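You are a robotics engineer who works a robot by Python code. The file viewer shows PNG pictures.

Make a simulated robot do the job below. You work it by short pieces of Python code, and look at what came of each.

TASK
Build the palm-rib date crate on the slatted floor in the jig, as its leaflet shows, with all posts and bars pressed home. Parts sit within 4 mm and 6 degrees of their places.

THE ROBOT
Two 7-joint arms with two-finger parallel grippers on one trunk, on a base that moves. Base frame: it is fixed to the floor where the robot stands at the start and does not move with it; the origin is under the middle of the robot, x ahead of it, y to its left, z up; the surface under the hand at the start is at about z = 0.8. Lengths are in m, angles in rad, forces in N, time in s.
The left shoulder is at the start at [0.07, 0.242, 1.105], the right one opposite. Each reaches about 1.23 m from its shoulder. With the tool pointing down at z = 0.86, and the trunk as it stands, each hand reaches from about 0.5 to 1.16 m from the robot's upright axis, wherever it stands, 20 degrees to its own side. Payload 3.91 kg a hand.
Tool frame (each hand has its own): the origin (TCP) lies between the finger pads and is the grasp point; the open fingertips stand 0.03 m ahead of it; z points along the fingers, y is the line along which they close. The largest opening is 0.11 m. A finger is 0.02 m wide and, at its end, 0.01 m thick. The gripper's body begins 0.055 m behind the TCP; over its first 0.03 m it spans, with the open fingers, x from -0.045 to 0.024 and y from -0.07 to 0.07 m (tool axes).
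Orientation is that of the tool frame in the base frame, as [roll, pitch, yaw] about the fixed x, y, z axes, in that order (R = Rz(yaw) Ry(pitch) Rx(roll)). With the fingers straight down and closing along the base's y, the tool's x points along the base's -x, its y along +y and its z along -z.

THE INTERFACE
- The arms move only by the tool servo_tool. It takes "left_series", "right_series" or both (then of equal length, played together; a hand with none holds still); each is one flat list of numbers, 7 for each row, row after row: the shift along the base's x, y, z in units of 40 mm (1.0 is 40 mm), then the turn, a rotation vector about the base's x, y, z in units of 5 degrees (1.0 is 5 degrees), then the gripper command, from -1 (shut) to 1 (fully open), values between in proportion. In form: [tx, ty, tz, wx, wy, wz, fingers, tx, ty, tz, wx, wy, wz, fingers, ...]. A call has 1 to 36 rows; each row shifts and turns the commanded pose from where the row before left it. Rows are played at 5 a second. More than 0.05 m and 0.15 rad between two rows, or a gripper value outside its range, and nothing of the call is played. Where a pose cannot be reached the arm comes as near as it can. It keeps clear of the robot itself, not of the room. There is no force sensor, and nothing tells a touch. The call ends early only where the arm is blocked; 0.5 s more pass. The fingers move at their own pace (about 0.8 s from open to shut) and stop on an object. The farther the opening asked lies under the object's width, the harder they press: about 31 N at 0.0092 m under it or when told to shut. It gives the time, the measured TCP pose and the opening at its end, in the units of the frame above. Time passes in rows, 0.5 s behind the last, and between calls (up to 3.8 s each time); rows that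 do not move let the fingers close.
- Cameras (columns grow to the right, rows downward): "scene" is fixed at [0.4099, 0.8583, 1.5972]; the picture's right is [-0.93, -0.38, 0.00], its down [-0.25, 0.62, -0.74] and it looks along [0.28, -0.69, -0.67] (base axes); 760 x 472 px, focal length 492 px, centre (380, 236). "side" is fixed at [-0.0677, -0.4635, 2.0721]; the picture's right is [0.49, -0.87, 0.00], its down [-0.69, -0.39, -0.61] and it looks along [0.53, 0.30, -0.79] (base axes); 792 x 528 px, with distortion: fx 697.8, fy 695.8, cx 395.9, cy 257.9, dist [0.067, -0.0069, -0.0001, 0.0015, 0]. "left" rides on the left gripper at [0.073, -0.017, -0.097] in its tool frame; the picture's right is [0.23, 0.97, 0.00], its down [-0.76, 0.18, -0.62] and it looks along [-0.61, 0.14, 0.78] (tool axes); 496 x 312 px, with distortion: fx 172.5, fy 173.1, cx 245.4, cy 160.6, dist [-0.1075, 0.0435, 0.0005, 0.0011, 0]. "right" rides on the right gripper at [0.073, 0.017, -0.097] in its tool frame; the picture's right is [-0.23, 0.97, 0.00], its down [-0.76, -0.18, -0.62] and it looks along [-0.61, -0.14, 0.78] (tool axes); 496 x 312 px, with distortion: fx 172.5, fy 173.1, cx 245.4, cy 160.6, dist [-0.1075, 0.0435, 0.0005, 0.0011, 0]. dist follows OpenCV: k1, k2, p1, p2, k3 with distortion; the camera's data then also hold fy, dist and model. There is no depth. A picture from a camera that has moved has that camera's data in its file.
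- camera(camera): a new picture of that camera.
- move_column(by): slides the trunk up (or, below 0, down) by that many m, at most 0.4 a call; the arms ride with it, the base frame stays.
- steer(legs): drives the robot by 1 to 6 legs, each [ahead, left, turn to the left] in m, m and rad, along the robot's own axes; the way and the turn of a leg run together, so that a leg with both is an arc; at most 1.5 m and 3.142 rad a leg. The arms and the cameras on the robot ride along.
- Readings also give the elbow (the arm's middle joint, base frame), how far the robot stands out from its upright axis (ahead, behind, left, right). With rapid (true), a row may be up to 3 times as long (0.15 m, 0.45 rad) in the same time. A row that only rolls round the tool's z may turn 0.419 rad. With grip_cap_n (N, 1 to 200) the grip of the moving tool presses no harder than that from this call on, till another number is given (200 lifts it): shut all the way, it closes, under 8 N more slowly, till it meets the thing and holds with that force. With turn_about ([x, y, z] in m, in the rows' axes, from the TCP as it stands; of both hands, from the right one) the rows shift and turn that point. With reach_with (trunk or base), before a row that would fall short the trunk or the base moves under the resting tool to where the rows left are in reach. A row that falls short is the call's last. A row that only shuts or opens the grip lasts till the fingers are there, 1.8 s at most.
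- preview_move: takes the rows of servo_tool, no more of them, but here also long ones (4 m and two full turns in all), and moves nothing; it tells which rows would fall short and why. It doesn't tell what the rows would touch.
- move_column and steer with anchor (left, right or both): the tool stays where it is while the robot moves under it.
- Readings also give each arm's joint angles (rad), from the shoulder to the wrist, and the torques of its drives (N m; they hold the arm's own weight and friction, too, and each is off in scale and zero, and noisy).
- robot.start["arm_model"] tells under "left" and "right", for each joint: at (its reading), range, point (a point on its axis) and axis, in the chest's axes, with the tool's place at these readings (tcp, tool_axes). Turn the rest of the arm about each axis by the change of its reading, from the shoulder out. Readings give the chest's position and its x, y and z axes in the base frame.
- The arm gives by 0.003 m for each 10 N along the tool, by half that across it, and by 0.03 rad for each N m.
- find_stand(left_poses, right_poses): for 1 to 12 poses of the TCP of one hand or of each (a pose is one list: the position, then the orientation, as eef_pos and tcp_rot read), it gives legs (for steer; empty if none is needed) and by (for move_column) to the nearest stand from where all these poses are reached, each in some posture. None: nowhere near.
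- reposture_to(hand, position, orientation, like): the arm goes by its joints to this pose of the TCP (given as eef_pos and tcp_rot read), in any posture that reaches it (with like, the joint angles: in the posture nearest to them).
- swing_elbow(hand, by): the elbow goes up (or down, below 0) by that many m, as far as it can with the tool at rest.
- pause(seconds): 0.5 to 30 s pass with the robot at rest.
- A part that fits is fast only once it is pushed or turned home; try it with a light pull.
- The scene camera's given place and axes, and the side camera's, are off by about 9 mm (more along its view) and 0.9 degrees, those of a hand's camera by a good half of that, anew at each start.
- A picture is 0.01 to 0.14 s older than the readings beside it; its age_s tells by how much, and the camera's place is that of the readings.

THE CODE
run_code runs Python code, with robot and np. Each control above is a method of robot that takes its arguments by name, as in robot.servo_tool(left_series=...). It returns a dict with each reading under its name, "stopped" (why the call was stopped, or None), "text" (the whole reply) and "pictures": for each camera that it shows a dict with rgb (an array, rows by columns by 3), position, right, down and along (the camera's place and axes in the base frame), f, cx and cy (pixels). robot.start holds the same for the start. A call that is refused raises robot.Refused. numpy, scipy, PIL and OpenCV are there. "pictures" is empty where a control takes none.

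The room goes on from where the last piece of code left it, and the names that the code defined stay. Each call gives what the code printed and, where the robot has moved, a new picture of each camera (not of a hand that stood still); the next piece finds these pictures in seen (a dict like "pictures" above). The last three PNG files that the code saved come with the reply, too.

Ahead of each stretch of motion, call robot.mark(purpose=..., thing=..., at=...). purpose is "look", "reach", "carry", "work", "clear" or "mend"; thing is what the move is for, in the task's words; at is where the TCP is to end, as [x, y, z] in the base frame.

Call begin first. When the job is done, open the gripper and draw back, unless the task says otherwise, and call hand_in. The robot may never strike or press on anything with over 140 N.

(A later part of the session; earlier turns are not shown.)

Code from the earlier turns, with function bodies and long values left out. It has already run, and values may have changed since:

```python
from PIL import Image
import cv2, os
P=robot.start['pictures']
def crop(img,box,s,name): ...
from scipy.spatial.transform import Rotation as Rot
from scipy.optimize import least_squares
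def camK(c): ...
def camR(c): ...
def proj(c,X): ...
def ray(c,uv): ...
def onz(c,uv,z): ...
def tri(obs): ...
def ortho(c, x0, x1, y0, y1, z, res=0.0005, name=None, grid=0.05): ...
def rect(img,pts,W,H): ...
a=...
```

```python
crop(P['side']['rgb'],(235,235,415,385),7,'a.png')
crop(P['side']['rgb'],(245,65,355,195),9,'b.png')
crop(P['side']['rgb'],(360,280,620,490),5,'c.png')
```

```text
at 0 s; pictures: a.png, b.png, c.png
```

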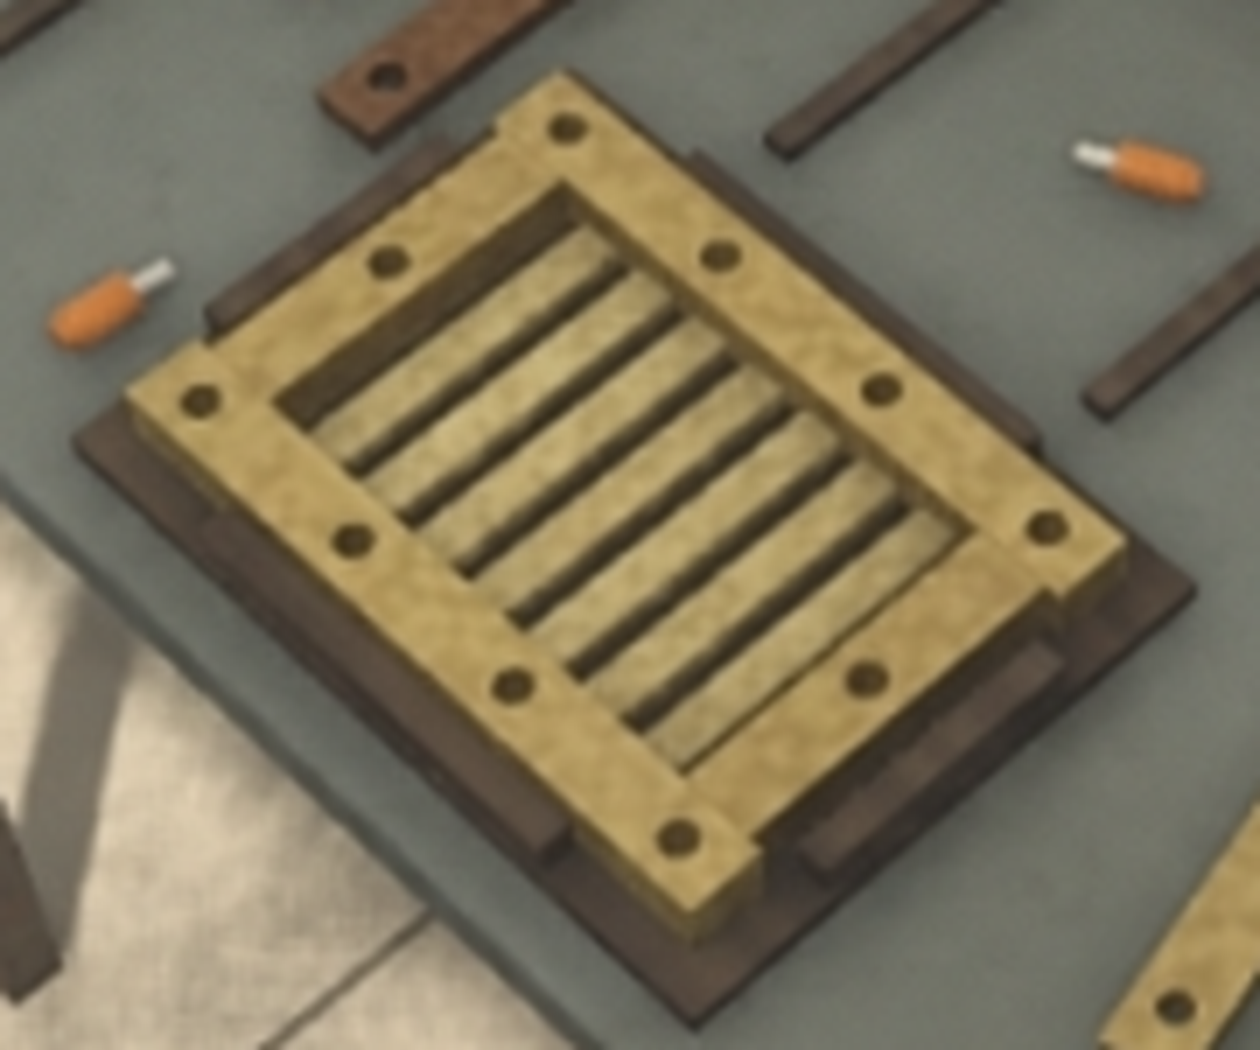

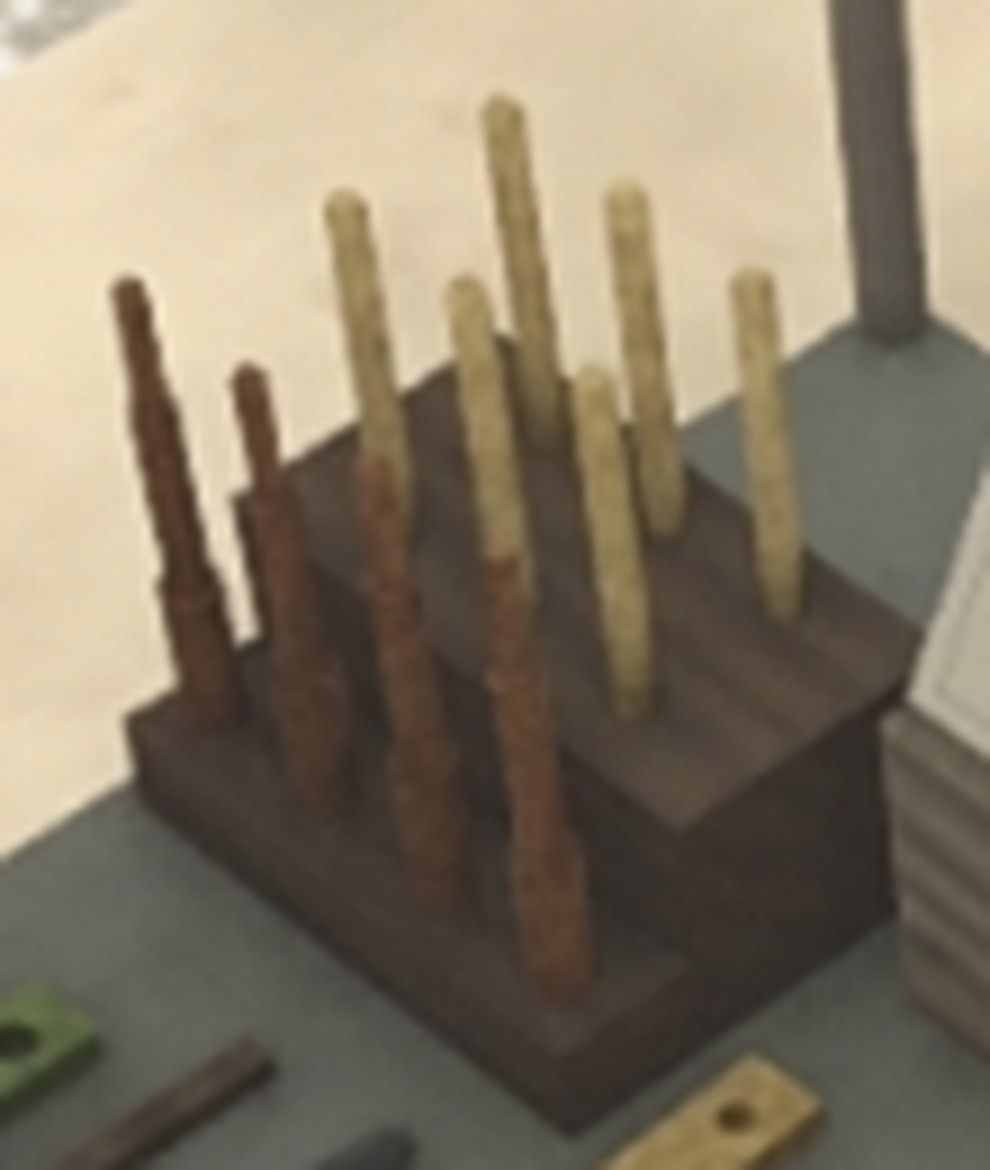

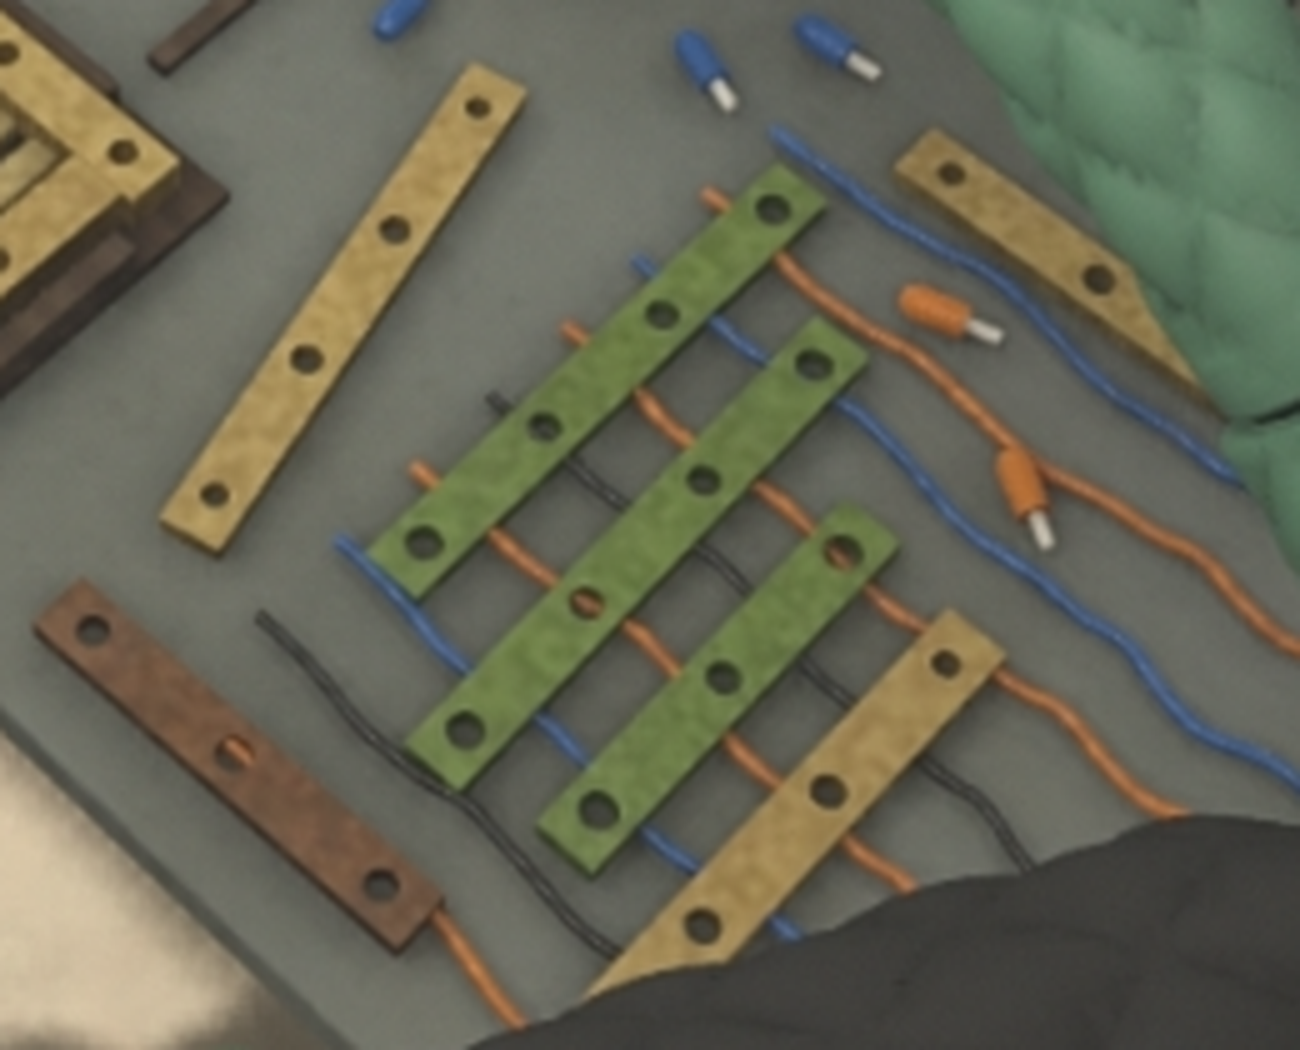

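```python
from scipy.ndimage import map_coordinates, gaussian_filter
def samp(img,uv):
    return map_coordinates(img,[uv[...,1],uv[...,0]],order=3,mode='nearest',prefilter=True)
def lum(c):
    if '_l' not in c:
        from scipy.ndimage import spline_filter
        g=(c['rgb'].astype(float)/255)@np.array([0.4,0.5,0.1])
        c['_l']=spline_filter(g,3)
    return c['_l']
def sl(c,uv):
    return map_coordinates(lum(c),[uv[...,1],uv[...,0]],order=3,mode='nearest',prefilter=False)
def find_hole(c,uv0,z,r=0.007,iters=3,rout=None):
    X=onz(c,uv0,z)[0]
    ang=np.linspace(0,2*np.pi,48,endpoint=False)
    rs=np.linspace(0.2*r,rout or (r+0.0045),50)
    for it in range(iters):
        pts=X+np.stack([np.outer(np.cos(ang),rs),np.outer(np.sin(ang),rs),np.zeros((48,50))],-1)
        uv=proj(c,pts.reshape(-1,3)).reshape(48,50,2)
        v=sl(c,uv)
        lo=np.median(v[:,:15]); hi=np.median(v[:,-6:])
        th=(lo+hi)/2
        E=[]
        for i in range(48):
            idx=np.where((v[i,:-1]<th)&(v[i,1:]>=th))[0]
            if len(idx):
                j=idx[np.argmin(abs(rs[idx]-r))]
                rr=rs[j]+(th-v[i,j])/(v[i,j+1]-v[i,j])*(rs[1]-rs[0])
                E.append(X[:2]+rr*np.array([np.cos(ang[i]),np.sin(ang[i])]))
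        E=np.array(E)
        if len(E)<20: return None
        s=least_squares(lambda p:(np.linalg.norm(E-p[:2],axis=1)-p[2])*1000,[X[0],X[1],r],loss='soft_l1',f_scale=0.3,x_scale=0.001)
        X=np.array([s.x[0],s.x[1],z]); rf=s.x[2]
    return dict(uv=proj(c,X)[0],r=rf,rms=np.sqrt(np.mean(s.fun**2)),n=len(E),con=hi-lo)
def cp(box,s,x,y): return (box[0]+(x+0.5)/s-0.5,box[1]+(y+0.5)/s-0.5)
G={}
def add(cam,box,s,d):
    for k,(x,y) in d.items(): G[(cam,k)]=cp(box,s,x,y)
# floor holes: F<i><j>: i along the long side from right(-y) 0 to left 3 ; j: n near, f far, m middle
add('side',(235,235),7,{'F3f':(567,128),'F2f':(720,256),'F1f':(881,390),'F0f':(1047,528),'F0m':(867,679),'F0n':(679,838),'F1n':(513,686),'F2n':(352,540),'F3n':(200,401),'F3m':(388,262)})
add('side',(360,280),5,{'YL1_3':(477,107),'YL1_2':(394,229),'YL1_1':(306,359),'YL1_0':(214,495),'GL1_3':(773,209),'GL1_2':(662,314),'GL1_1':(544,426),'GL1_0':(424,543),
 'GL2_3':(814,364),'GL2_2':(704,480),'GL2_0':(465,730),'GS2_1':(723,678),'GS2_0':(598,810),'YL2_3':(945,663),'YL2_2':(828,791),'YL2_1':(703,927),'YS2_2':(951,173),'YS2_1':(1099,279),'BS2_2':(92,630),'BS2_0':(381,886)})
add('side',(150,60),2.6,{'GS1_0':(122,400),'GS1_1':(188,356),'GS1_2':(250,313),'YS1_0':(343,426),'YS1_1':(402,380),'YS1_2':(461,336),'BS1_0':(365,483),'BS1_1':(426,437),'BS1_2':(486,392)})
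add('scene',(400,100),5.5,{'F0f':(230,709),'F0m':(382,781),'F0n':(541,856),'F1n':(453,958),'F2n':(357,1068),'YL1_1':(378,625),'YL1_0':(533,668),'GL1_3':(145,397),'GL1_2':(264,446),'GL1_1':(393,500),'GL1_0':(526,555),
 'GL2_3':(284,377),'GL2_2':(408,426),'GL2_0':(676,530),'GS2_1':(570,415),'GS2_0':(706,468),'YL2_3':(511,326),'YL2_2':(634,373),'YL2_1':(767,423),'YL2_0':(905,474),'YS2_1':(162,260),'YS2_0':(233,206),'BS2_2':(694,728),'BS2_0':(825,564)})
add('scene',(130,210),4.5,{'GS1_2':(598,757),'GS1_1':(733,858),'GS1_0':(879,969),'YS1_2':(689,377),'YS1_1':(809,447),'YS1_0':(938,523),'BS1_2':(837,321),'BS1_1':(957,390),'BS1_0':(1084,463)})
add('right',(0,0),3,{'F0f':(999,81),'F1f':(1110,88),'F2f':(1228,89),'F3f':(1357,84),'YL1_1':(815,54),'YL1_2':(826,176),'YL1_3':(834,275),'GL1_1':(679,128),'GL1_2':(680,237),'GL1_3':(682,327),'GL2_2':(595,168),'GL2_3':(606,267),'GS2_1':(496,64),'YL2_2':(406,45),'YL2_3':(441,174),'YS2_0':(482,392),'YS2_1':(559,393),'YS2_2':(638,394),'BS1_1':(1355,193),'BS1_2':(1274,300),'YS1_1':(1417,237),'YS1_2':(1328,337)})
add('left',(0,0),4,{'F1f':(228,195),'F2f':(428,290),'F3f':(583,361),'F3m':(613,206),'BS1_0':(746,380),'YS1_0':(841,478),'YS1_1':(803,579),'YS1_2':(773,663),'GS1_0':(1210,435),'GS1_1':(1134,539),'GS1_2':(1070,629)})
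H0={}
for (cam,k),uv in G.items():
    z=0.835 if k[0]=='F' else 0.812
    h=find_hole(P[cam],uv,z)
    H0[(cam,k)]=h
    if h is None: print(cam,k,None); continue
    print(cam,k,np.round(h['uv']-uv,1),'d %.1f rms %.2f n %d con %.2f'%(h['r']*2000,h['rms'],h['n'],h['con']))
```

```text
side F3f [-0.   0.1] d 12.4 rms 0.20 n 48 con 0.35
side F2f [-0.  0.] d 12.6 rms 0.15 n 48 con 0.32
side F1f [ 0. -0.] d 12.6 rms 0.13 n 48 con 0.37
side F0f [-0. -0.] d 12.8 rms 0.18 n 48 con 0.37
side F0m [-0.1  0. ] d 12.9 rms 0.15 n 48 con 0.34
side F0n [-0.1  0. ] d 12.7 rms 0.11 n 48 con 0.35
side F1n [-0. -0.] d 12.6 rms 0.12 n 48 con 0.38
side F2n [0.1 0.1] d 12.8 rms 0.17 n 48 con 0.40
side F3n [0. 0.] d 12.6 rms 0.14 n 48 con 0.36
side F3m [-0.  0.] d 12.9 rms 0.20 n 48 con 0.34
side YL1_3 [0.1 0.1] d 10.8 rms 0.11 n 48 con 0.32
side YL1_2 [0.1 0.1] d 13.7 rms 0.15 n 48 con 0.33
side YL1_1 [ 0. -0.] d 13.7 rms 0.13 n 48 con 0.36
side YL1_0 [ 0.1 -0.2] d 11.2 rms 0.14 n 48 con 0.33
side GL1_3 [-0.1 -0. ] d 15.1 rms 0.14 n 48 con 0.21
side GL1_2 [-0.1  0.1] d 14.0 rms 0.14 n 48 con 0.21
side GL1_1 [ 0. -0.] d 13.6 rms 0.18 n 48 con 0.20
side GL1_0 [-0.1 -0.1] d 15.7 rms 0.20 n 48 con 0.20
side GL2_3 [-0.1  0.1] d 15.3 rms 0.28 n 48 con 0.20
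side GL2_2 [-0.1 -0.1] d 13.7 rms 0.12 n 48 con 0.22
side GL2_0 [ 0. -0.] d 15.9 rms 0.13 n 48 con 0.20
side GS2_1 [-0.  -0.1] d 14.0 rms 0.13 n 48 con 0.21
side GS2_0 [-0. -0.] d 15.9 rms 0.21 n 48 con 0.20
side YL2_3 [0.1 0.1] d 11.1 rms 0.13 n 48 con 0.30
side YL2_2 [-0.  0.] d 13.7 rms 0.10 n 48 con 0.30
side YL2_1 [-0.2 -0.3] d 14.1 rms 0.13 n 48 con 0.31
side YS2_2 [-0.   0.1] d 11.4 rms 0.13 n 48 con 0.25
side YS2_1 [-0.2  0. ] d 13.8 rms 0.26 n 48 con 0.27
side BS2_2 [ 0.1 -0.1] d 13.6 rms 0.16 n 48 con 0.16
side BS2_0 [-0.2 -0.3] d 13.9 rms 0.28 n 48 con 0.13
side GS1_0 [ 0.1 -0.3] d 14.6 rms 0.29 n 48 con 0.24
side GS1_1 [-0.1 -0.2] d 13.6 rms 0.18 n 48 con 0.19
side GS1_2 [-0.1  0.2] d 14.6 rms 0.40 n 48 con 0.21
side YS1_0 [-0.1 -0.1] d 11.0 rms 0.17 n 48 con 0.32
side YS1_1 [ 0.1 -0.2] d 13.5 rms 0.22 n 48 con 0.29
side YS1_2 [-0.8 -0.2] d 10.7 rms 0.13 n 48 con 0.23
side BS1_0 [-0.2  0. ] d 12.6 rms 0.56 n 48 con 0.18
side BS1_1 [ 0.  -0.4] d 13.4 rms 0.35 n 48 con 0.18
side BS1_2 [-0.4 -0.7] d 12.4 rms 0.39 n 48 con 0.18
scene F0f [0.2 0.1] d 12.1 rms 0.48 n 48 con 0.42
scene F0m [-0.1 -0. ] d 12.1 rms 0.24 n 48 con 0.41
scene F0n [0.  0.2] d 12.3 rms 0.27 n 48 con 0.42
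scene F1n [ 0.  -0.2] d 11.9 rms 0.20 n 48 con 0.44
scene F2n [-0.  -0.1] d 12.3 rms 0.15 n 48 con 0.44
scene YL1_1 [0.1 0.1] d 12.9 rms 0.48 n 48 con 0.38
scene YL1_0 [0.1 0.2] d 10.4 rms 0.23 n 48 con 0.37
scene GL1_3 [-0.1 -0.2] d 14.1 rms 0.60 n 48 con 0.29
scene GL1_2 [0.1 0.1] d 12.8 rms 0.30 n 48 con 0.28
scene GL1_1 [-0.1  0.2] d 13.4 rms 0.49 n 48 con 0.25
scene GL1_0 [-0.1  0.3] d 14.3 rms 0.38 n 48 con 0.29
scene GL2_3 [0.  0.1] d 14.3 rms 0.57 n 48 con 0.25
scene GL2_2 [ 0.1 -0. ] d 13.0 rms 0.35 n 48 con 0.28
scene GL2_0 [0.1 0. ] d 14.2 rms 0.27 n 48 con 0.31
scene GS2_1 [0.  0.2] d 13.8 rms 0.31 n 48 con 0.24
scene GS2_0 [0.  0.1] d 13.9 rms 0.47 n 48 con 0.28
scene YL2_3 [-0.1 -0.1] d 10.6 rms 0.34 n 48 con 0.24
scene YL2_2 [0.2 0.1] d 12.3 rms 0.60 n 48 con 0.36
scene YL2_1 [-0.1 -0. ] d 13.0 rms 0.70 n 48 con 0.38
scene YL2_0 [-0.   0.2] d 10.3 rms 0.39 n 48 con 0.32
scene YS2_1 [-0.1  0. ] d 12.9 rms 0.60 n 48 con 0.29
scene YS2_0 [0.3 0. ] d 10.6 rms 0.53 n 48 con 0.22
scene BS2_2 [-0.1  0. ] d 12.5 rms 0.37 n 48 con 0.25
scene BS2_0 [-0.1  0.1] d 11.9 rms 0.23 n 48 con 0.22
scene GS1_2 [0.2 0. ] d 15.3 rms 0.19 n 48 con 0.19
scene GS1_1 [0.  0.2] d 13.9 rms 0.21 n 48 con 0.21
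scene GS1_0 [-0.1 -0.1] d 15.4 rms 0.14 n 48 con 0.22
scene YS1_2 [-0.  0.] d 10.9 rms 0.24 n 48 con 0.30
scene YS1_1 [-0.   0.2] d 13.4 rms 0.25 n 48 con 0.35
scene YS1_0 [-0.  0.] d 10.7 rms 0.21 n 48 con 0.36
scene BS1_2 [-0.   0.1] d 13.0 rms 0.19 n 48 con 0.19
scene BS1_1 [-0.2  0.2] d 13.4 rms 0.41 n 48 con 0.18
scene BS1_0 [-0.1  0.3] d 12.6 rms 0.22 n 48 con 0.19
right F0f [-0.2  0.3] d 12.2 rms 0.14 n 48 con 0.43
right F1f [0.1 0.2] d 12.1 rms 0.10 n 48 con 0.46
right F2f [-0.4  0.6] d 12.0 rms 0.19 n 48 con 0.41
right F3f [-0.2  0.3] d 12.1 rms 0.18 n 48 con 0.47
right YL1_1 [-0.   0.2] d 13.2 rms 0.12 n 48 con 0.39
right YL1_2 [-0.1  0.2] d 13.0 rms 0.08 n 48 con 0.37
right YL1_3 [0.1 0. ] d 10.8 rms 0.24 n 48 con 0.30
right GL1_1 [-0.2 -0. ] d 12.9 rms 0.38 n 48 con 0.24
right GL1_2 [-0.1  0.1] d 13.0 rms 0.26 n 48 con 0.22
right GL1_3 [-0.1 -0.1] d 14.2 rms 0.28 n 48 con 0.18
right GL2_2 [ 0.1 -0.1] d 13.3 rms 0.18 n 48 con 0.23
right GL2_3 [0.2 0.4] d 14.4 rms 0.24 n 48 con 0.20
right GS2_1 [-0.1 -0.1] d 13.3 rms 0.22 n 48 con 0.26
right YL2_2 [0.1 0.1] d 13.2 rms 0.20 n 48 con 0.32
right YL2_3 [-0.1 -0.4] d 10.6 rms 0.20 n 48 con 0.30
right YS2_0 [-0.3 -0.3] d 10.9 rms 0.16 n 48 con 0.20
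right YS2_1 [-0.3 -0.1] d 12.5 rms 0.42 n 48 con 0.21
right YS2_2 [-0.1  0.1] d 11.0 rms 0.33 n 48 con 0.21
right BS1_1 [0.1 0.4] d 12.7 rms 0.31 n 48 con 0.24
right BS1_2 [-0. -0.] d 12.4 rms 0.32 n 48 con 0.19
right YS1_1 [-0.3  0.5] d 13.2 rms 0.14 n 48 con 0.37
right YS1_2 [ 0.1 -0.3] d 11.0 rms 0.24 n 48 con 0.23
left F1f [0.2 0.4] d 12.4 rms 0.10 n 48 con 0.44
left F2f [0.  0.1] d 11.9 rms 0.13 n 48 con 0.39
left F3f [0.1 0.1] d 12.2 rms 0.23 n 48 con 0.39
left F3m [-0.1  0.1] d 12.5 rms 0.12 n 48 con 0.42
left BS1_0 [-0.1  0.4] d 12.7 rms 0.31 n 48 con 0.16
left YS1_0 [-0.   0.2] d 11.1 rms 0.16 n 48 con 0.28
left YS1_1 [-0.   0.1] d 12.8 rms 0.19 n 48 con 0.23
left YS1_2 [ 0.1 -0.1] d 11.5 rms 0.34 n 48 con 0.19
left GS1_0 [-0.   0.1] d 14.6 rms 0.19 n 48 con 0.20
left GS1_1 [-0.1  0.3] d 12.9 rms 0.17 n 48 con 0.18
left GS1_2 [-0.2 -0. ] d 13.7 rms 0.33 n 48 con 0.14
at 0 s; pictures: none, as the robot has not moved
```

```python
def corr(c,d):
    R=camR(c)
    R2=Rot.from_rotvec(d[3:6]).as_matrix().T@R
    o=dict(c); o['position']=np.array(c['position'])+R.T@d[:3]; o['right'],o['down'],o['along']=R2
    return o
class Par:
    def __init__(s): s.v={}; s.pr={}
    def add(s,k,v,sig=None,mean=None):
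        s.v[k]=np.array(v,float).ravel()
        if sig is not None: s.pr[k]=(np.array(v if mean is None else mean,float).ravel().copy(),np.array(sig,float))
    def pack(s): return np.concatenate(list(s.v.values()))
    def unpack(s,x):
        o={};i=0
        for k,v in s.v.items(): o[k]=x[i:i+len(v)]; i+=len(v)
        return o
M=Par()
for cam in('scene','side'): M.add(cam,np.zeros(6),[.006,.006,.009,.009,.009,.009])
for cam in('left','right'): M.add(cam,np.zeros(6),[.003,.003,.004,.005,.005,.005])
M.add('F',[0.58,0.09,0.835,np.radians(-14)])
M.add('dim',[0.216,0.148,0.036],[.01,.01,.01])
bars0={'YL1':(0.62,-0.155,0),'GL1':(0.64,-0.26,-14),'GL2':(0.58,-0.31,-14),'GS2':(0.54,-0.36,-14),'YL2':(0.48,-0.40,-14),'YS2':(0.78,-0.42,76),'BS2':(0.42,-0.21,76),'GS1':(0.725,0.47,-14),'YS1':(0.8,0.28,-12),'BS1':(0.755,0.225,-13)}
for k,(x,y,a) in bars0.items(): M.add(k,[x,y,0.812,np.radians(a)])
def pt(v,name):
    La,Lb,Li=v['dim']
    if name[0]=='F':
        x,y,z,a=v['F']; ly=[-La/2,-Li,Li,La/2][int(name[1])]; lx={'n':-Lb/2,'m':0,'f':Lb/2}[name[2]]
        return np.array([x+lx*np.cos(a)-ly*np.sin(a),y+lx*np.sin(a)+ly*np.cos(a),z])
    if name in v: return v[name]
    b,i=name.split('_'); i=int(i); x,y,z,a=v[b]
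    l=[-La/2,-Li,Li,La/2][i] if b[1]=='L' else [-Lb/2,0,Lb/2][i]
    return np.array([x+l*np.cos(a),y+l*np.sin(a),z])
PICS=[]
def addpic(cam,c,obs,tag=''):
    i=len(PICS); PICS.append(dict(cam=cam,c=c,obs=obs,tag=tag))
    if cam in('left','right'): M.add('n%d'%i,np.zeros(6),[.0003]*3+[.0015]*3)
    return i
def pcam(v,i):
    p=PICS[i]; d=v[p['cam']].copy()
    if 'n%d'%i in v: d=d+v['n%d'%i]
    return corr(p['c'],d)
EXTRA=[]
def resid(x,detail=False):
    v=M.unpack(x); r=[]; det=[]
    for i,p in enumerate(PICS):
        if not p['obs']: continue
        c=pcam(v,i); ks=list(p['obs'])
        e=proj(c,np.array([pt(v,k) for k in ks]))-np.array([p['obs'][k][:2] for k in ks])
        sg=np.array([p['obs'][k][2] for k in ks])
        r.append((e/sg[:,None]).ravel()); det.append((i,ks,e))
    for k,(m,s) in M.pr.items(): r.append((v[k]-m)/s)
    for f in EXTRA: r.append(np.atleast_1d(f(v)))
    return det if detail else np.concatenate(r)
def solve(show=True):
    s=least_squares(resid,M.pack(),loss='soft_l1',f_scale=2,x_scale=0.001)
    M.v={k:a.copy() for k,a in M.unpack(s.x).items()}
    C=np.linalg.pinv(s.jac.T@s.jac); M.sd=M.unpack(np.sqrt(np.diag(C)))
    if show:
        for i,ks,e in resid(s.x,True):
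            n=np.linalg.norm(e,axis=1)
            print(i,PICS[i]['cam'],PICS[i]['tag'],len(ks),'rms %.2f'%np.sqrt((e**2).mean()),[(k,np.round(a,1).tolist()) for k,a,b in zip(ks,e,n) if b>0.7])
def showp(keys=None):
    for k in keys or M.v:
        if keys is None and k[0]=='n': continue
        print(k,np.round(M.v[k]*1000,1),'+-',np.round(M.sd[k]*1000,1))
for cam in P:
    addpic(cam,P[cam],{k:(*h['uv'],0.15 if h['rms']<0.35 else 0.3) for (cc,k),h in H0.items() if cc==cam and h},'start')
solve(); showp()
```

```text
0 scene start 33 rms 0.06 []
1 right start 22 rms 0.06 []
2 left start 11 rms 0.09 []
3 side start 39 rms 0.06 []
scene [-0.5 -1.6  5.3 11.9 -2.8 -9.1] +- [3.4 3.1 4.8 1.7 2.4 2.2]
side [  1.8  -1.9 -10.8   0.7  -6.4   6.3] +- [3.5 3.  6.6 1.5 2.  2.4]
left [-1.2 -2.7  4.4  2.7 -2.4  4.9] +- [2.5 2.3 3.1 2.8 2.7 2.8]
right [ 2.5  0.9 -4.3 -2.3 -1.3 -4.1] +- [2.6 2.2 3.1 2.5 2.4 2.7]
F [ 577.2   92.2  832.5 -266. ] +- [2.5 2.2 3.7 2.9]
dim [220.9 150.6  37.1] +- [1.2 0.8 0.2]
YL1 [ 618.8 -146.1  810.1  -38.8] +- [2.7 2.6 3.8 3.3]
GL1 [ 637.3 -254.3  810.1 -267.9] +- [2.8 3.  3.8 3.3]
GL2 [ 575.  -301.9  809.9 -244.3] +- [2.8 3.1 3.8 3.3]
GS2 [ 536.4 -352.7  810.  -258.9] +- [2.9 3.3 3.8 5.7]
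YL2 [ 478.  -395.9  809.7 -269.5] +- [2.9 3.5 3.8 3.7]
YS2 [ 778.1 -415.5  810.  1310.8] +- [3.3 3.7 3.9 4.6]
BS2 [ 415.3 -201.8  810.  1327.5] +- [2.7 2.8 3.8 3.8]
GS1 [ 727.2  488.7  811.  -244.2] +- [3.  3.1 3.8 3.5]
YS1 [ 800.7  294.6  810.7 -212.7] +- [3.1 2.5 3.8 3.6]
BS1 [ 754.2  236.9  810.9 -236.9] +- [2.9 2.4 3.8 3.9]
at 0 s; pictures: none, as the robot has not moved
```

```python
cs=pcam(M.v,0); cr=pcam(M.v,1); cl=pcam(M.v,2); cd=pcam(M.v,3)
S=lambda x,y:cp((130,210),4.5,x,y); D=lambda x,y:cp((245,65),9,x,y)
tips={'P0':(S(238,392),D(129,285)),'P1':(S(351,313),D(248,372)),'P2':(S(457,241),D(372,462)),'P3':(S(556,172),D(501,560)),
'R0':(S(203,270),D(345,203)),'R1':(S(313,198),D(466,288)),'R2':(S(415,131),D(594,378)),'R3':(S(117,208),D(503,108)),'R4':(S(226,141),D(626,193)),'R5':(S(331,78),D(752,280)),
'P0b':(S(330,650),D(213,715)),'P3b':(S(612,425),D(563,985)),'R3b':(S(194,402),D(548,440)),'R5b':(S(387,272),D(783,610)),
'rackTL':(S(322,712),D(125,718)),'rackTR':(S(678,420),D(562,1048)),'rackBL':(S(344,750),D(135,785)),'rackBR':(S(683,468),D(570,1135)),'rackU':(S(218,568),D(235,497)),'rackU2':(S(76,443),D(500,335))}
for k,(a,b) in tips.items():
    X,e=tri([(cs,a),(cd,b)]); print(k,np.round(X,4),e)
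# leaflet corners, table corner
print('leafTL',tri([(cs,cp((165,35),5,38,350)),(cd,cp((335,15),5,268,32))]))
print('leafTR',tri([(cs,cp((165,35),5,810,32)),(cd,cp((335,15),5,1035,472))]))
print('leafBL',tri([(cs,cp((165,35),5,425,1045)),(cd,cp((335,15),5,55,638))]))
print('tablecorner',tri([(cl,cp((0,0),4,1408,352)),(cd,cp((150,60),2.6,2,418))]))
print('jigcorner',tri([(cs,cp((400,100),5.5,631,884)),(cd,cp((235,235),7,695,1015))]))
def cropc(c,X,half,s,name=None,marks=None):
    u,v=proj(c,X)[0]; x0=int(u-half); y0=int(v-half)
    im=Image.fromarray(c['rgb']).crop((x0,y0,x0+2*half,y0+2*half)).resize((int(2*half*s),int(2*half*s)),Image.BICUBIC)
    im=np.array(im)
    if marks is not None:
        for m in proj(c,marks):
            cv2.circle(im,(int(round((m[0]-x0+.5)*s-.5)),int(round((m[1]-y0+.5)*s-.5))),2,(255,0,0),-1)
    if name: Image.fromarray(im).save(name)
    return im
def barcorners(k,L,w=0.03,t=0.008):
    x,y,z,a=M.v[k]; e=np.array([np.cos(a),np.sin(a),0]); n=np.array([-np.sin(a),np.cos(a),0])
    return np.array([np.array([x,y,z-dz])+e*i*L/2+n*j*w/2 for i in(-1,1) for j in(-1,1) for dz in(0,t)])
a=cropc(cs,M.v['GS1'][:3],55,10,marks=barcorners('GS1',0.186))
Image.fromarray(a).save('a.png')
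a=cropc(cs,M.v['GL2'][:3],75,8,marks=np.vstack([barcorners('BS2',0.186),barcorners('GL1',0.256),barcorners('YL1',0.256)]))
Image.fromarray(a).save('b.png')
```

```text
P0 [0.917  0.4791 0.9884] [array([-0.1, -0.1]), array([-0. ,  0.1])]
P1 [0.9037 0.431  0.9888] [array([-0., -0.]), array([-0.,  0.])]
P2 [0.8906 0.3827 0.9885] [array([-0.1, -0.1]), array([-0.1,  0.1])]
P3 [0.8775 0.3334 0.9876] [array([0.1, 0.1]), array([ 0.1, -0.1])]
R0 [0.963  0.4403 0.9977] [array([-0.3, -0.3]), array([-0.1,  0.3])]
R1 [0.9495 0.3922 0.9984] [array([-0.3, -0.3]), array([-0.1,  0.3])]
R2 [0.937  0.3435 0.998 ] [array([-0.2, -0.2]), array([-0.1,  0.2])]
R3 [1.0168 0.4261 0.9975] [array([-0.3, -0.2]), array([-0.1,  0.2])]
R4 [1.0039 0.3778 0.9972] [array([-0.2, -0.1]), array([-0.1,  0.2])]
R5 [0.9901 0.329  0.9974] [array([-0.2, -0.2]), array([-0.1,  0.2])]
P0b [0.9175 0.4817 0.833 ] [array([0.2, 0.2]), array([ 0.1, -0.1])]
P3b [0.8768 0.3342 0.8337] [array([0.3, 0.2]), array([ 0.1, -0.3])]
R3b [1.0166 0.4265 0.8833] [array([0.3, 0.2]), array([ 0.1, -0.2])]
R5b [0.9899 0.3301 0.8828] [array([0.2, 0.2]), array([ 0.1, -0.2])]
rackTL [0.9053 0.5051 0.8296] [array([-0.3, -0.3]), array([-0.1,  0.3])]
rackTR [0.853  0.3198 0.8348] [array([-0.6, -0.5]), array([-0.3,  0.6])]
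rackBL [0.9022 0.5049 0.8051] [array([-0.6, -0.6]), array([-0.3,  0.5])]
rackBR [0.8534 0.321  0.8011] [array([-0., -0.]), array([-0.,  0.])]
rackU [0.9524 0.4907 0.8818] [array([-0.5, -0.4]), array([-0.2,  0.4])]
rackU2 [1.0468 0.4636 0.8835] [array([0.1, 0.1]), array([ 0. , -0.1])]
leafTL (array([1.09365741, 0.22003996, 1.17406772]), [array([0.5, 0.5]), array([ 0.1, -0.6])])
leafTR (array([ 0.98321852, -0.18599608,  1.1747852 ]), [array([0.1, 0.1]), array([ 0.1, -0.2])])
leafBL (array([0.94932287, 0.2612529 , 0.91310104]), [array([-0.1, -0.1]), array([-0. ,  0.1])])
tablecorner (array([0.58654176, 0.59544726, 0.80338933]), [array([-0.6,  0. ]), array([-0.5, -0.2])])
jigcorner (array([ 0.43948613, -0.02095768,  0.80729509]), [array([-0.1, -0. ]), array([-0.1,  0.1])])
at 0 s; pictures: a.png, b.png
```

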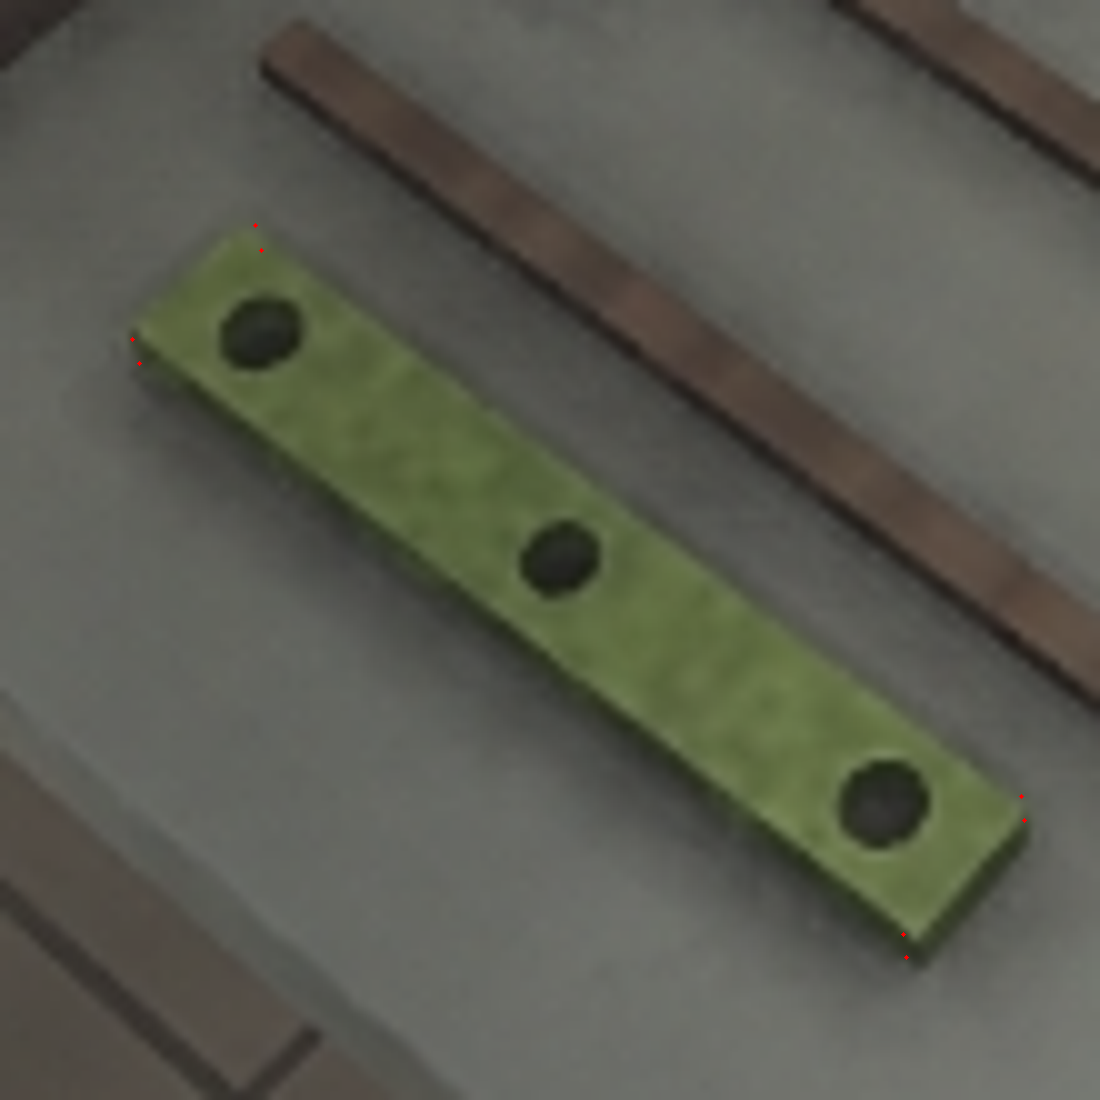

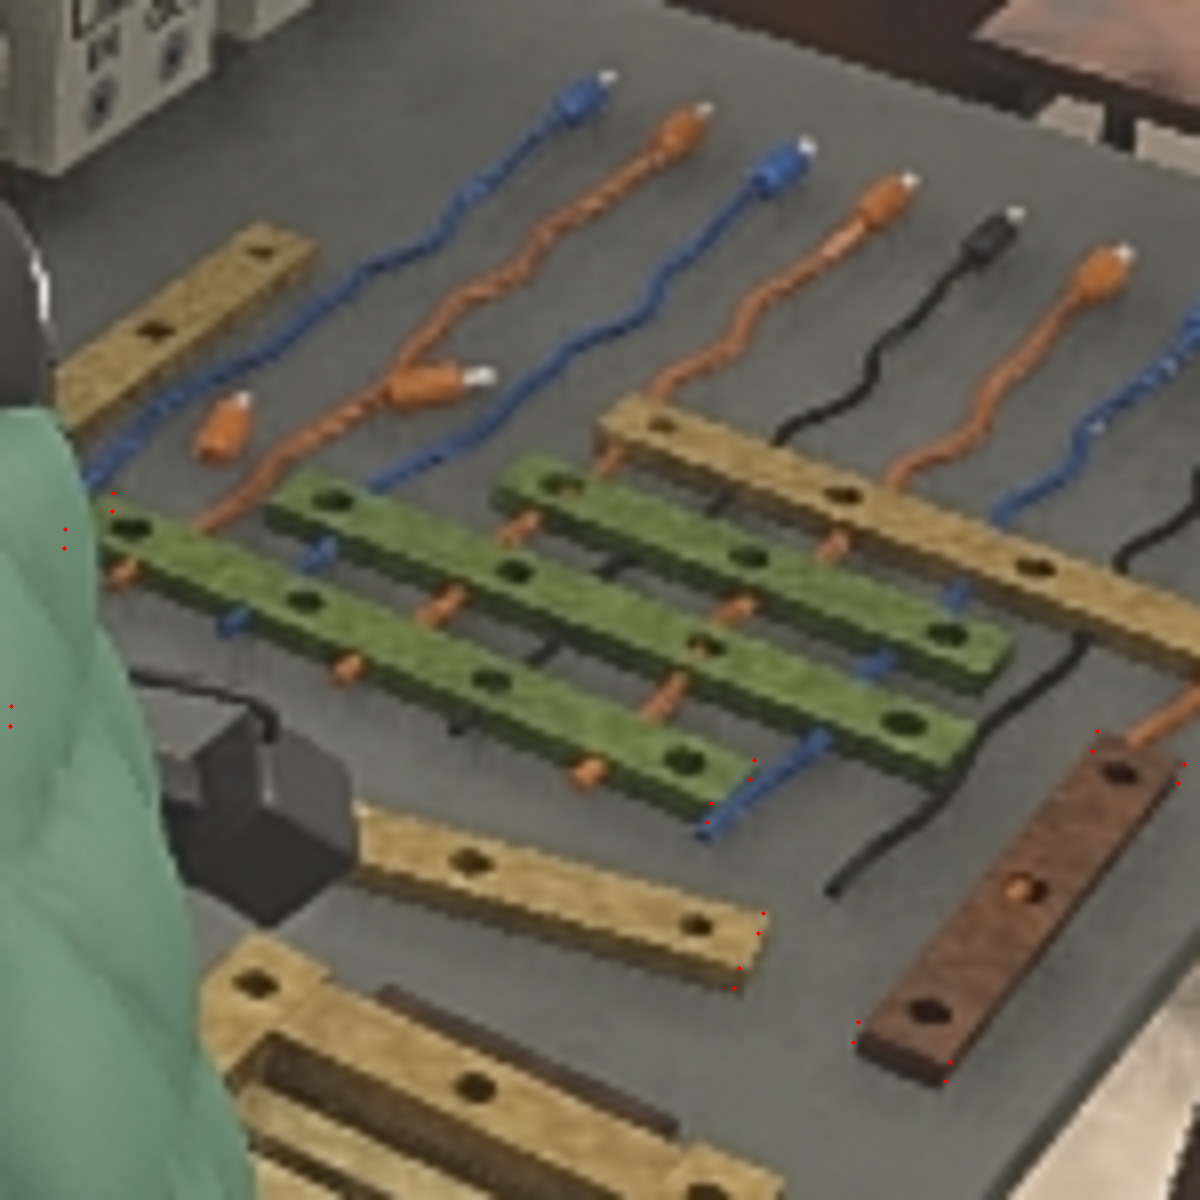

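```python
AM=robot.start['arm_model']
def fk(h,q,full=False):
    m=AM[h]; T=np.eye(4); pts=[]; ax=[]
    for i in range(7):
        a=np.array(m['axis'][i]);a/=np.linalg.norm(a); p=np.array(m['point'][i])
        pts.append(T[:3,:3]@p+T[:3,3]); ax.append(T[:3,:3]@a)
        R=Rot.from_rotvec(a*(q[i]-m['at'][i])).as_matrix(); A=np.eye(4);A[:3,:3]=R;A[:3,3]=p-R@p
        T=T@A
    p=T[:3,:3]@np.array(m['tcp'])+T[:3,3]; R=T[:3,:3]@np.array(m['tool_axes']).T
    return (p,R,np.array(pts),np.array(ax)) if full else (p,R)
def Rdown(yaw): return Rot.from_euler('z',yaw,degrees=True).as_matrix()@np.diag([-1.,1,-1])
st=robot.start
chest=np.array(st['chest position']); CA=np.array(st['chest axes'])
for h in('left','right'):
    p,R=fk(h,st[h+'_joint angles']); print(chest+CA.T@p, st[h+'_eef_pos'])
def ik(h,p,R,ch,q0,wm=0.02):
    rg=np.array(AM[h]['range']); mid=rg.mean(1); hw=(rg[:,1]-rg[:,0])/2
    def f(q):
        a,B=fk(h,q); return np.r_[(a+ch-p)*10,Rot.from_matrix(B@R.T).as_rotvec()*3,wm*((q-mid)/hw)**4]
    s=least_squares(f,np.clip(q0,rg[:,0]+1e-3,rg[:,1]-1e-3),bounds=(rg[:,0],rg[:,1]),max_nfev=60)
    return s.x,np.linalg.norm(s.fun[:6]),np.minimum(s.x-rg[:,0],rg[:,1]-s.x)
need={'left':[('BS1',(0.754,0.237,0.83),-13.5),('GS1',(0.727,0.489,0.83),-14),('Ls',(0.606,0.198,0.86),-15),('Ls hi',(0.606,0.198,1.05),-15),('R3',(1.017,0.426,0.97),-15),('R3hi',(1.017,0.426,1.09),-15),('F0n',(0.476,0.005,0.96),-15),('F0n hi',(0.476,0.005,1.03),-15),('F1n hi',(0.495,0.076,1.17),-15),('F2n hi',(0.514,0.147,1.17),-15),('F3m hi',(0.606,0.198,1.17),-15),('F0m hi',(0.548,-0.014,1.17),-15)],
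'right':[('BS2',(0.415,-0.202,0.83),76),('BS2-',(0.415,-0.202,0.83),-104),('Rs',(0.548,-0.014,0.86),-15),('Rs hi',(0.548,-0.014,1.05),-15),('GL1',(0.637,-0.254,0.83),-15),('YL2',(0.478,-0.396,0.83),-15),('near',(0.505,0.112,0.92),75),('near hi',(0.505,0.112,1.05),75),('near hi-',(0.505,0.112,1.05),-105),('far hi',(0.65,0.072,1.05),75),('YS2',(0.778,-0.415,0.83),75)]}
for dz in(0,0.2,0.35):
  print('dz',dz)
  for h in need:
    for n,p,y in need[h]:
        q,e,mg=ik(h,np.array(p),Rdown(y),chest+[0,0,dz],np.array(st[h+'_joint angles']))
        print('  ',h,n,'err %.3f'%e,'margin %.2f j%d'%(mg.min(),mg.argmin()+1),np.round(q,2),np.round(fk(h,q,True)[2][3]+chest+[0,0,dz],2))
```

```text
[0.60619408 0.36946272 1.09237743] [0.6146, 0.3711, 1.0855]
[ 0.65397441 -0.21706623  1.14201244] [0.6645, -0.2163, 1.1358]
dz 0
   left BS1 err 0.000 margin 0.58 j6 [ 1.54  0.86 -1.71  1.84  1.52 -1.42  0.75] [0.45 0.63 1.09]
   left GS1 err 0.000 margin 0.55 j6 [ 1.44  1.21 -1.58  1.8   1.5  -1.46  0.35] [0.3  0.74 1.08]
   left Ls err 0.000 margin 0.32 j4 [ 1.61  0.94 -1.74  2.2   1.51 -1.44  1.  ] [0.42 0.66 1.12]
   left Ls hi err 0.000 margin 0.35 j4 [ 2.    0.92 -1.79  2.17  1.86 -1.53  0.95] [0.4  0.65 1.25]
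   left R3 err 0.000 margin 0.43 j6 [ 1.68  0.63 -1.7   0.92  1.68 -1.58  0.02] [0.53 0.53 1.15]
   left R3hi err 0.000 margin 0.35 j6 [ 1.84  0.58 -1.82  0.84  1.8  -1.66 -0.02] [0.53 0.51 1.23]
   left F0n err 0.000 margin 0.17 j4 [ 1.86  0.55 -1.76  2.35  1.74 -1.37  1.5 ] [0.53 0.49 1.24]
   left F0n hi err 0.000 margin 0.19 j4 [ 1.98  0.56 -1.71  2.32  1.89 -1.4   1.45] [0.51 0.5  1.3 ]
   left F1n hi err 0.000 margin 0.28 j4 [ 2.19  0.72 -1.67  2.24  2.14 -1.54  1.22] [0.42 0.57 1.36]
   left F2n hi err 0.000 margin 0.27 j4 [ 2.21  0.86 -1.72  2.24  2.12 -1.59  1.1 ] [0.38 0.63 1.33]
   left F3m hi err 0.000 margin 0.39 j6 [ 2.2   0.89 -1.8   2.07  2.04 -1.62  0.89] [0.37 0.64 1.32]
   left F0m hi err 0.000 margin 0.45 j4 [ 2.14  0.53 -1.67  2.06  2.1  -1.51  1.23] [0.48 0.48 1.37]
   right BS2 err 0.312 margin 0.00 j4 [ 1.83  0.97 -2.12  2.51 -1.7   1.27 -2.95] [ 0.4  -0.67  1.17]
   right BS2- err 0.312 margin 0.00 j4 [ 1.76  0.99 -2.04  2.51 -1.7   1.31  0.19] [ 0.39 -0.68  1.15]
   right Rs err 0.000 margin 0.30 j4 [ 1.67  0.57 -1.8   2.22 -1.6   1.38 -1.24] [ 0.54 -0.5   1.15]
   right Rs hi err 0.000 margin 0.33 j4 [ 2.02  0.58 -1.76  2.18 -1.22  1.41 -1.34] [ 0.5  -0.51  1.31]
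   right GL1 err 0.000 margin 0.39 j4 [ 1.54  1.01 -1.73  2.12 -1.67  1.43 -1.76] [ 0.39 -0.68  1.09]
   right YL2 err 0.000 margin 0.11 j4 [ 1.21  1.47 -1.42  2.41 -1.74  1.46 -1.93] [ 0.16 -0.78  1.08]
   right near err 0.000 margin 0.36 j4 [ 1.76  0.31 -1.74  2.15 -1.47  1.38 -2.64] [ 0.59 -0.37  1.2 ]
   right near hi err 0.000 margin 0.32 j7 [ 1.88  0.33 -1.59  2.11 -1.27  1.49 -2.68] [ 0.57 -0.38  1.27]
   right near hi- err 0.000 margin 0.40 j4 [ 2.03  0.32 -1.72  2.11 -1.19  1.35  0.41] [ 0.54 -0.38  1.33]
   right far hi err 0.000 margin 0.03 j7 [ 1.81  0.41 -1.59  1.88 -1.33  1.58 -2.97] [ 0.57 -0.42  1.23]
   right YS2 err 1.481 margin 0.00 j3 [ 2.11  0.83 -2.57  1.97 -1.85  0.9  -3.  ] [ 0.41 -0.63  1.28]
dz 0.2
   left BS1 err 0.000 margin 0.69 j6 [ 1.18  0.8  -1.58  1.7   1.26 -1.32  0.71] [0.44 0.61 1.15]
   left GS1 err 0.000 margin 0.68 j6 [ 0.92  1.1  -1.26  1.66  1.27 -1.33  0.3 ] [0.3  0.71 1.15]
   left Ls err 0.000 margin 0.44 j4 [ 1.17  0.9  -1.64  2.07  1.17 -1.37  0.96] [0.41 0.64 1.17]
   left Ls hi err 0.000 margin 0.32 j4 [ 1.58  0.94 -1.74  2.19  1.49 -1.44  1.  ] [0.42 0.66 1.31]
   left R3 err 0.000 margin 0.58 j6 [ 1.4   0.6  -1.55  0.87  1.52 -1.43  0.  ] [0.53 0.52 1.23]
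   left R3hi err 0.000 margin 0.50 j6 [ 1.58  0.63 -1.67  0.92  1.64 -1.51  0.03] [0.53 0.53 1.31]
   left F0n err 0.000 margin 0.22 j4 [ 1.45  0.54 -1.82  2.3   1.29 -1.4   1.53] [0.55 0.49 1.24]
   left F0n hi err 0.000 margin 0.18 j4 [ 1.6   0.54 -1.81  2.34  1.44 -1.39  1.54] [0.55 0.49 1.32]
   left F1n hi err 0.000 margin 0.14 j4 [ 1.87  0.72 -1.76  2.38  1.74 -1.41  1.36] [0.48 0.57 1.43]
   left F2n hi err 0.000 margin 0.13 j4 [ 1.87  0.88 -1.77  2.38  1.73 -1.46  1.21] [0.43 0.64 1.41]
   left F3m hi err 0.000 margin 0.32 j4 [ 1.84  0.94 -1.78  2.2   1.72 -1.49  0.98] [0.41 0.66 1.4 ]
   left F0m hi err 0.000 margin 0.33 j4 [ 1.86  0.52 -1.76  2.19  1.76 -1.39  1.36] [0.54 0.48 1.44]
   right BS2 err 0.000 margin 0.12 j4 [ 1.37  0.94 -2.13  2.4  -2.21  1.2  -2.86] [ 0.4  -0.66  1.22]
   right BS2- err 0.000 margin 0.12 j4 [ 0.98  1.02 -1.7   2.4  -2.24  1.4   0.13] [ 0.33 -0.68  1.13]
   right Rs err 0.000 margin 0.42 j4 [ 1.29  0.56 -1.81  2.09 -1.97  1.36 -1.28] [ 0.53 -0.5   1.17]
   right Rs hi err 0.000 margin 0.30 j4 [ 1.65  0.57 -1.81  2.21 -1.63  1.38 -1.24] [ 0.54 -0.5   1.34]
   right GL1 err 0.000 margin 0.54 j4 [ 1.17  0.95 -1.66  1.98 -1.96  1.3  -1.79] [ 0.39 -0.66  1.17]
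   right YL2 err 0.000 margin 0.27 j4 [ 0.82  1.35 -1.43  2.24 -2.08  1.23 -1.91] [ 0.19 -0.76  1.2 ]
   right near err 0.000 margin 0.40 j7 [ 1.53  0.27 -1.95  2.07 -1.79  1.25 -2.6 ] [ 0.6  -0.35  1.27]
   right near hi err 0.000 margin 0.37 j4 [ 1.68  0.3  -1.82  2.14 -1.59  1.33 -2.62] [ 0.6  -0.37  1.36]
   right near hi- err 0.000 margin 0.37 j4 [ 1.67  0.3  -1.81  2.14 -1.59  1.34  0.53] [ 0.6  -0.37  1.36]
   right far hi err 0.000 margin 0.06 j7 [ 1.64  0.39 -1.79  1.91 -1.56  1.37 -2.94] [ 0.58 -0.41  1.34]
   right YS2 err 1.136 margin 0.00 j3 [ 1.79  0.77 -2.57  1.79 -2.02  0.7  -3.  ] [ 0.47 -0.61  1.37]
dz 0.35
   left BS1 err 0.000 margin 0.77 j6 [ 0.93  0.71 -1.47  1.5   1.1  -1.23  0.62] [0.42 0.57 1.2 ]
   left GS1 err 0.000 margin 0.84 j6 [ 0.77  0.98 -1.26  1.46  1.18 -1.17  0.25] [0.31 0.67 1.23]
   left Ls err 0.000 margin 0.63 j4 [ 0.88  0.82 -1.53  1.88  0.98 -1.29  0.87] [0.38 0.61 1.21]
   left Ls hi err 0.000 margin 0.40 j4 [ 1.26  0.91 -1.67  2.11  1.23 -1.38  0.98] [0.41 0.65 1.35]
   left R3 err 0.000 margin 0.62 j4 [ 1.21  0.49 -1.41  0.66  1.39 -1.32 -0.1 ] [0.54 0.47 1.29]
   left R3hi err 0.000 margin 0.59 j6 [ 1.35  0.59 -1.5   0.84  1.47 -1.42 -0.01] [0.53 0.51 1.36]
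   left F0n err 0.000 margin 0.36 j4 [ 1.12  0.55 -1.79  2.15  1.   -1.42  1.42] [0.5  0.5  1.24]
   left F0n hi err 0.000 margin 0.28 j4 [ 1.28  0.55 -1.82  2.23  1.13 -1.42  1.48] [0.53 0.49 1.31]
   left F1n hi err 0.000 margin 0.15 j4 [ 1.56  0.71 -1.8   2.36  1.4  -1.41  1.4 ] [0.5  0.57 1.45]
   left F2n hi err 0.000 margin 0.15 j4 [ 1.53  0.88 -1.77  2.37  1.39 -1.43  1.24] [0.44 0.64 1.44]
   left F3m hi err 0.000 margin 0.33 j4 [ 1.52  0.94 -1.73  2.18  1.44 -1.43  1.  ] [0.42 0.66 1.44]
   left F0m hi err 0.000 margin 0.34 j4 [ 1.58  0.51 -1.8   2.17  1.46 -1.38  1.41] [0.56 0.48 1.46]
   right BS2 err 0.000 margin 0.18 j7 [ 1.19  0.83 -2.2   2.16 -2.39  1.05 -2.82] [ 0.42 -0.62  1.29]
   right BS2- err 0.000 margin 0.35 j4 [ 0.75  0.94 -1.67  2.16 -2.43  1.26  0.06] [ 0.31 -0.66  1.2 ]
   right Rs err 0.000 margin 0.61 j4 [ 1.05  0.53 -1.81  1.9  -2.17  1.28 -1.37] [ 0.49 -0.48  1.21]
   right Rs hi err 0.000 margin 0.39 j4 [ 1.36  0.57 -1.82  2.13 -1.91  1.37 -1.26] [ 0.54 -0.5   1.35]
   right GL1 err 0.000 margin 0.74 j4 [ 0.97  0.86 -1.66  1.78 -2.09  1.15 -1.83] [ 0.39 -0.63  1.24]
   right YL2 err 0.000 margin 0.49 j4 [ 0.68  1.21 -1.49  2.02 -2.24  1.07 -1.9 ] [ 0.22 -0.73  1.28]
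   right near err 0.000 margin 0.38 j7 [ 1.34  0.23 -2.05  1.92 -1.99  1.17 -2.63] [ 0.59 -0.34  1.32]
   right near hi err 0.000 margin 0.40 j7 [ 1.5   0.26 -1.96  2.06 -1.82  1.24 -2.6 ] [ 0.6  -0.35  1.41]
   right near hi- err 0.000 margin 0.45 j4 [ 1.39  0.3  -1.86  2.06 -1.88  1.36  0.51] [ 0.59 -0.37  1.36]
   right far hi err 0.000 margin 0.07 j7 [ 1.52  0.34 -1.94  1.83 -1.71  1.21 -2.93] [ 0.59 -0.39  1.42]
   right YS2 err 0.952 margin 0.00 j3 [ 1.56  0.68 -2.57  1.57 -2.09  0.53 -3.  ] [ 0.5  -0.57  1.42]
at 0 s; pictures: none, as the robot has not moved
```

```python
def pose(r,h): return np.array(r[h+'_eef_pos']),Rot.from_euler('xyz',r[h+'_tcp_rot']).as_matrix()
def toolpts(r,h,L):
    p,R=pose(r,h); return p+np.array(L)@R.T
L=[[0,0,0],[.01,.055,.03],[-.01,.055,.03],[.01,-.055,.03],[-.01,-.055,.03],[.01,.065,.03],[-.01,.065,.03],[.01,-.065,.03],[-.01,-.065,.03],[0.073,-0.017,-0.097]]+[[x,y,-0.055] for x in(-.045,.024) for y in(-.07,.07)]
LR=[list(a) for a in L]; LR[9][1]=0.017
a=cropc(cd,toolpts(st,'left',[[0,0,-0.07]])[0],65,8,marks=toolpts(st,'left',L))
b=cropc(cd,toolpts(st,'right',[[0,0,-0.07]])[0],65,8,marks=toolpts(st,'right',LR))
Image.fromarray(a).save('a.png');Image.fromarray(b).save('b.png')
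a=cropc(cs,toolpts(st,'right',[[0,0,-0.07]])[0],55,7,marks=toolpts(st,'right',LR))
b=cropc(cs,toolpts(st,'left',[[0,0,-0.05]])[0],77,5,marks=toolpts(st,'left',L))
Image.fromarray(np.hstack([a,b])).save('c.png')
print('pole',onz(cd,cp((245,65),9,895,330),0.801))
```

```text
pole [[1.18482214 0.42211808 0.801     ]]
at 0 s; pictures: a.png, b.png, c.png
```

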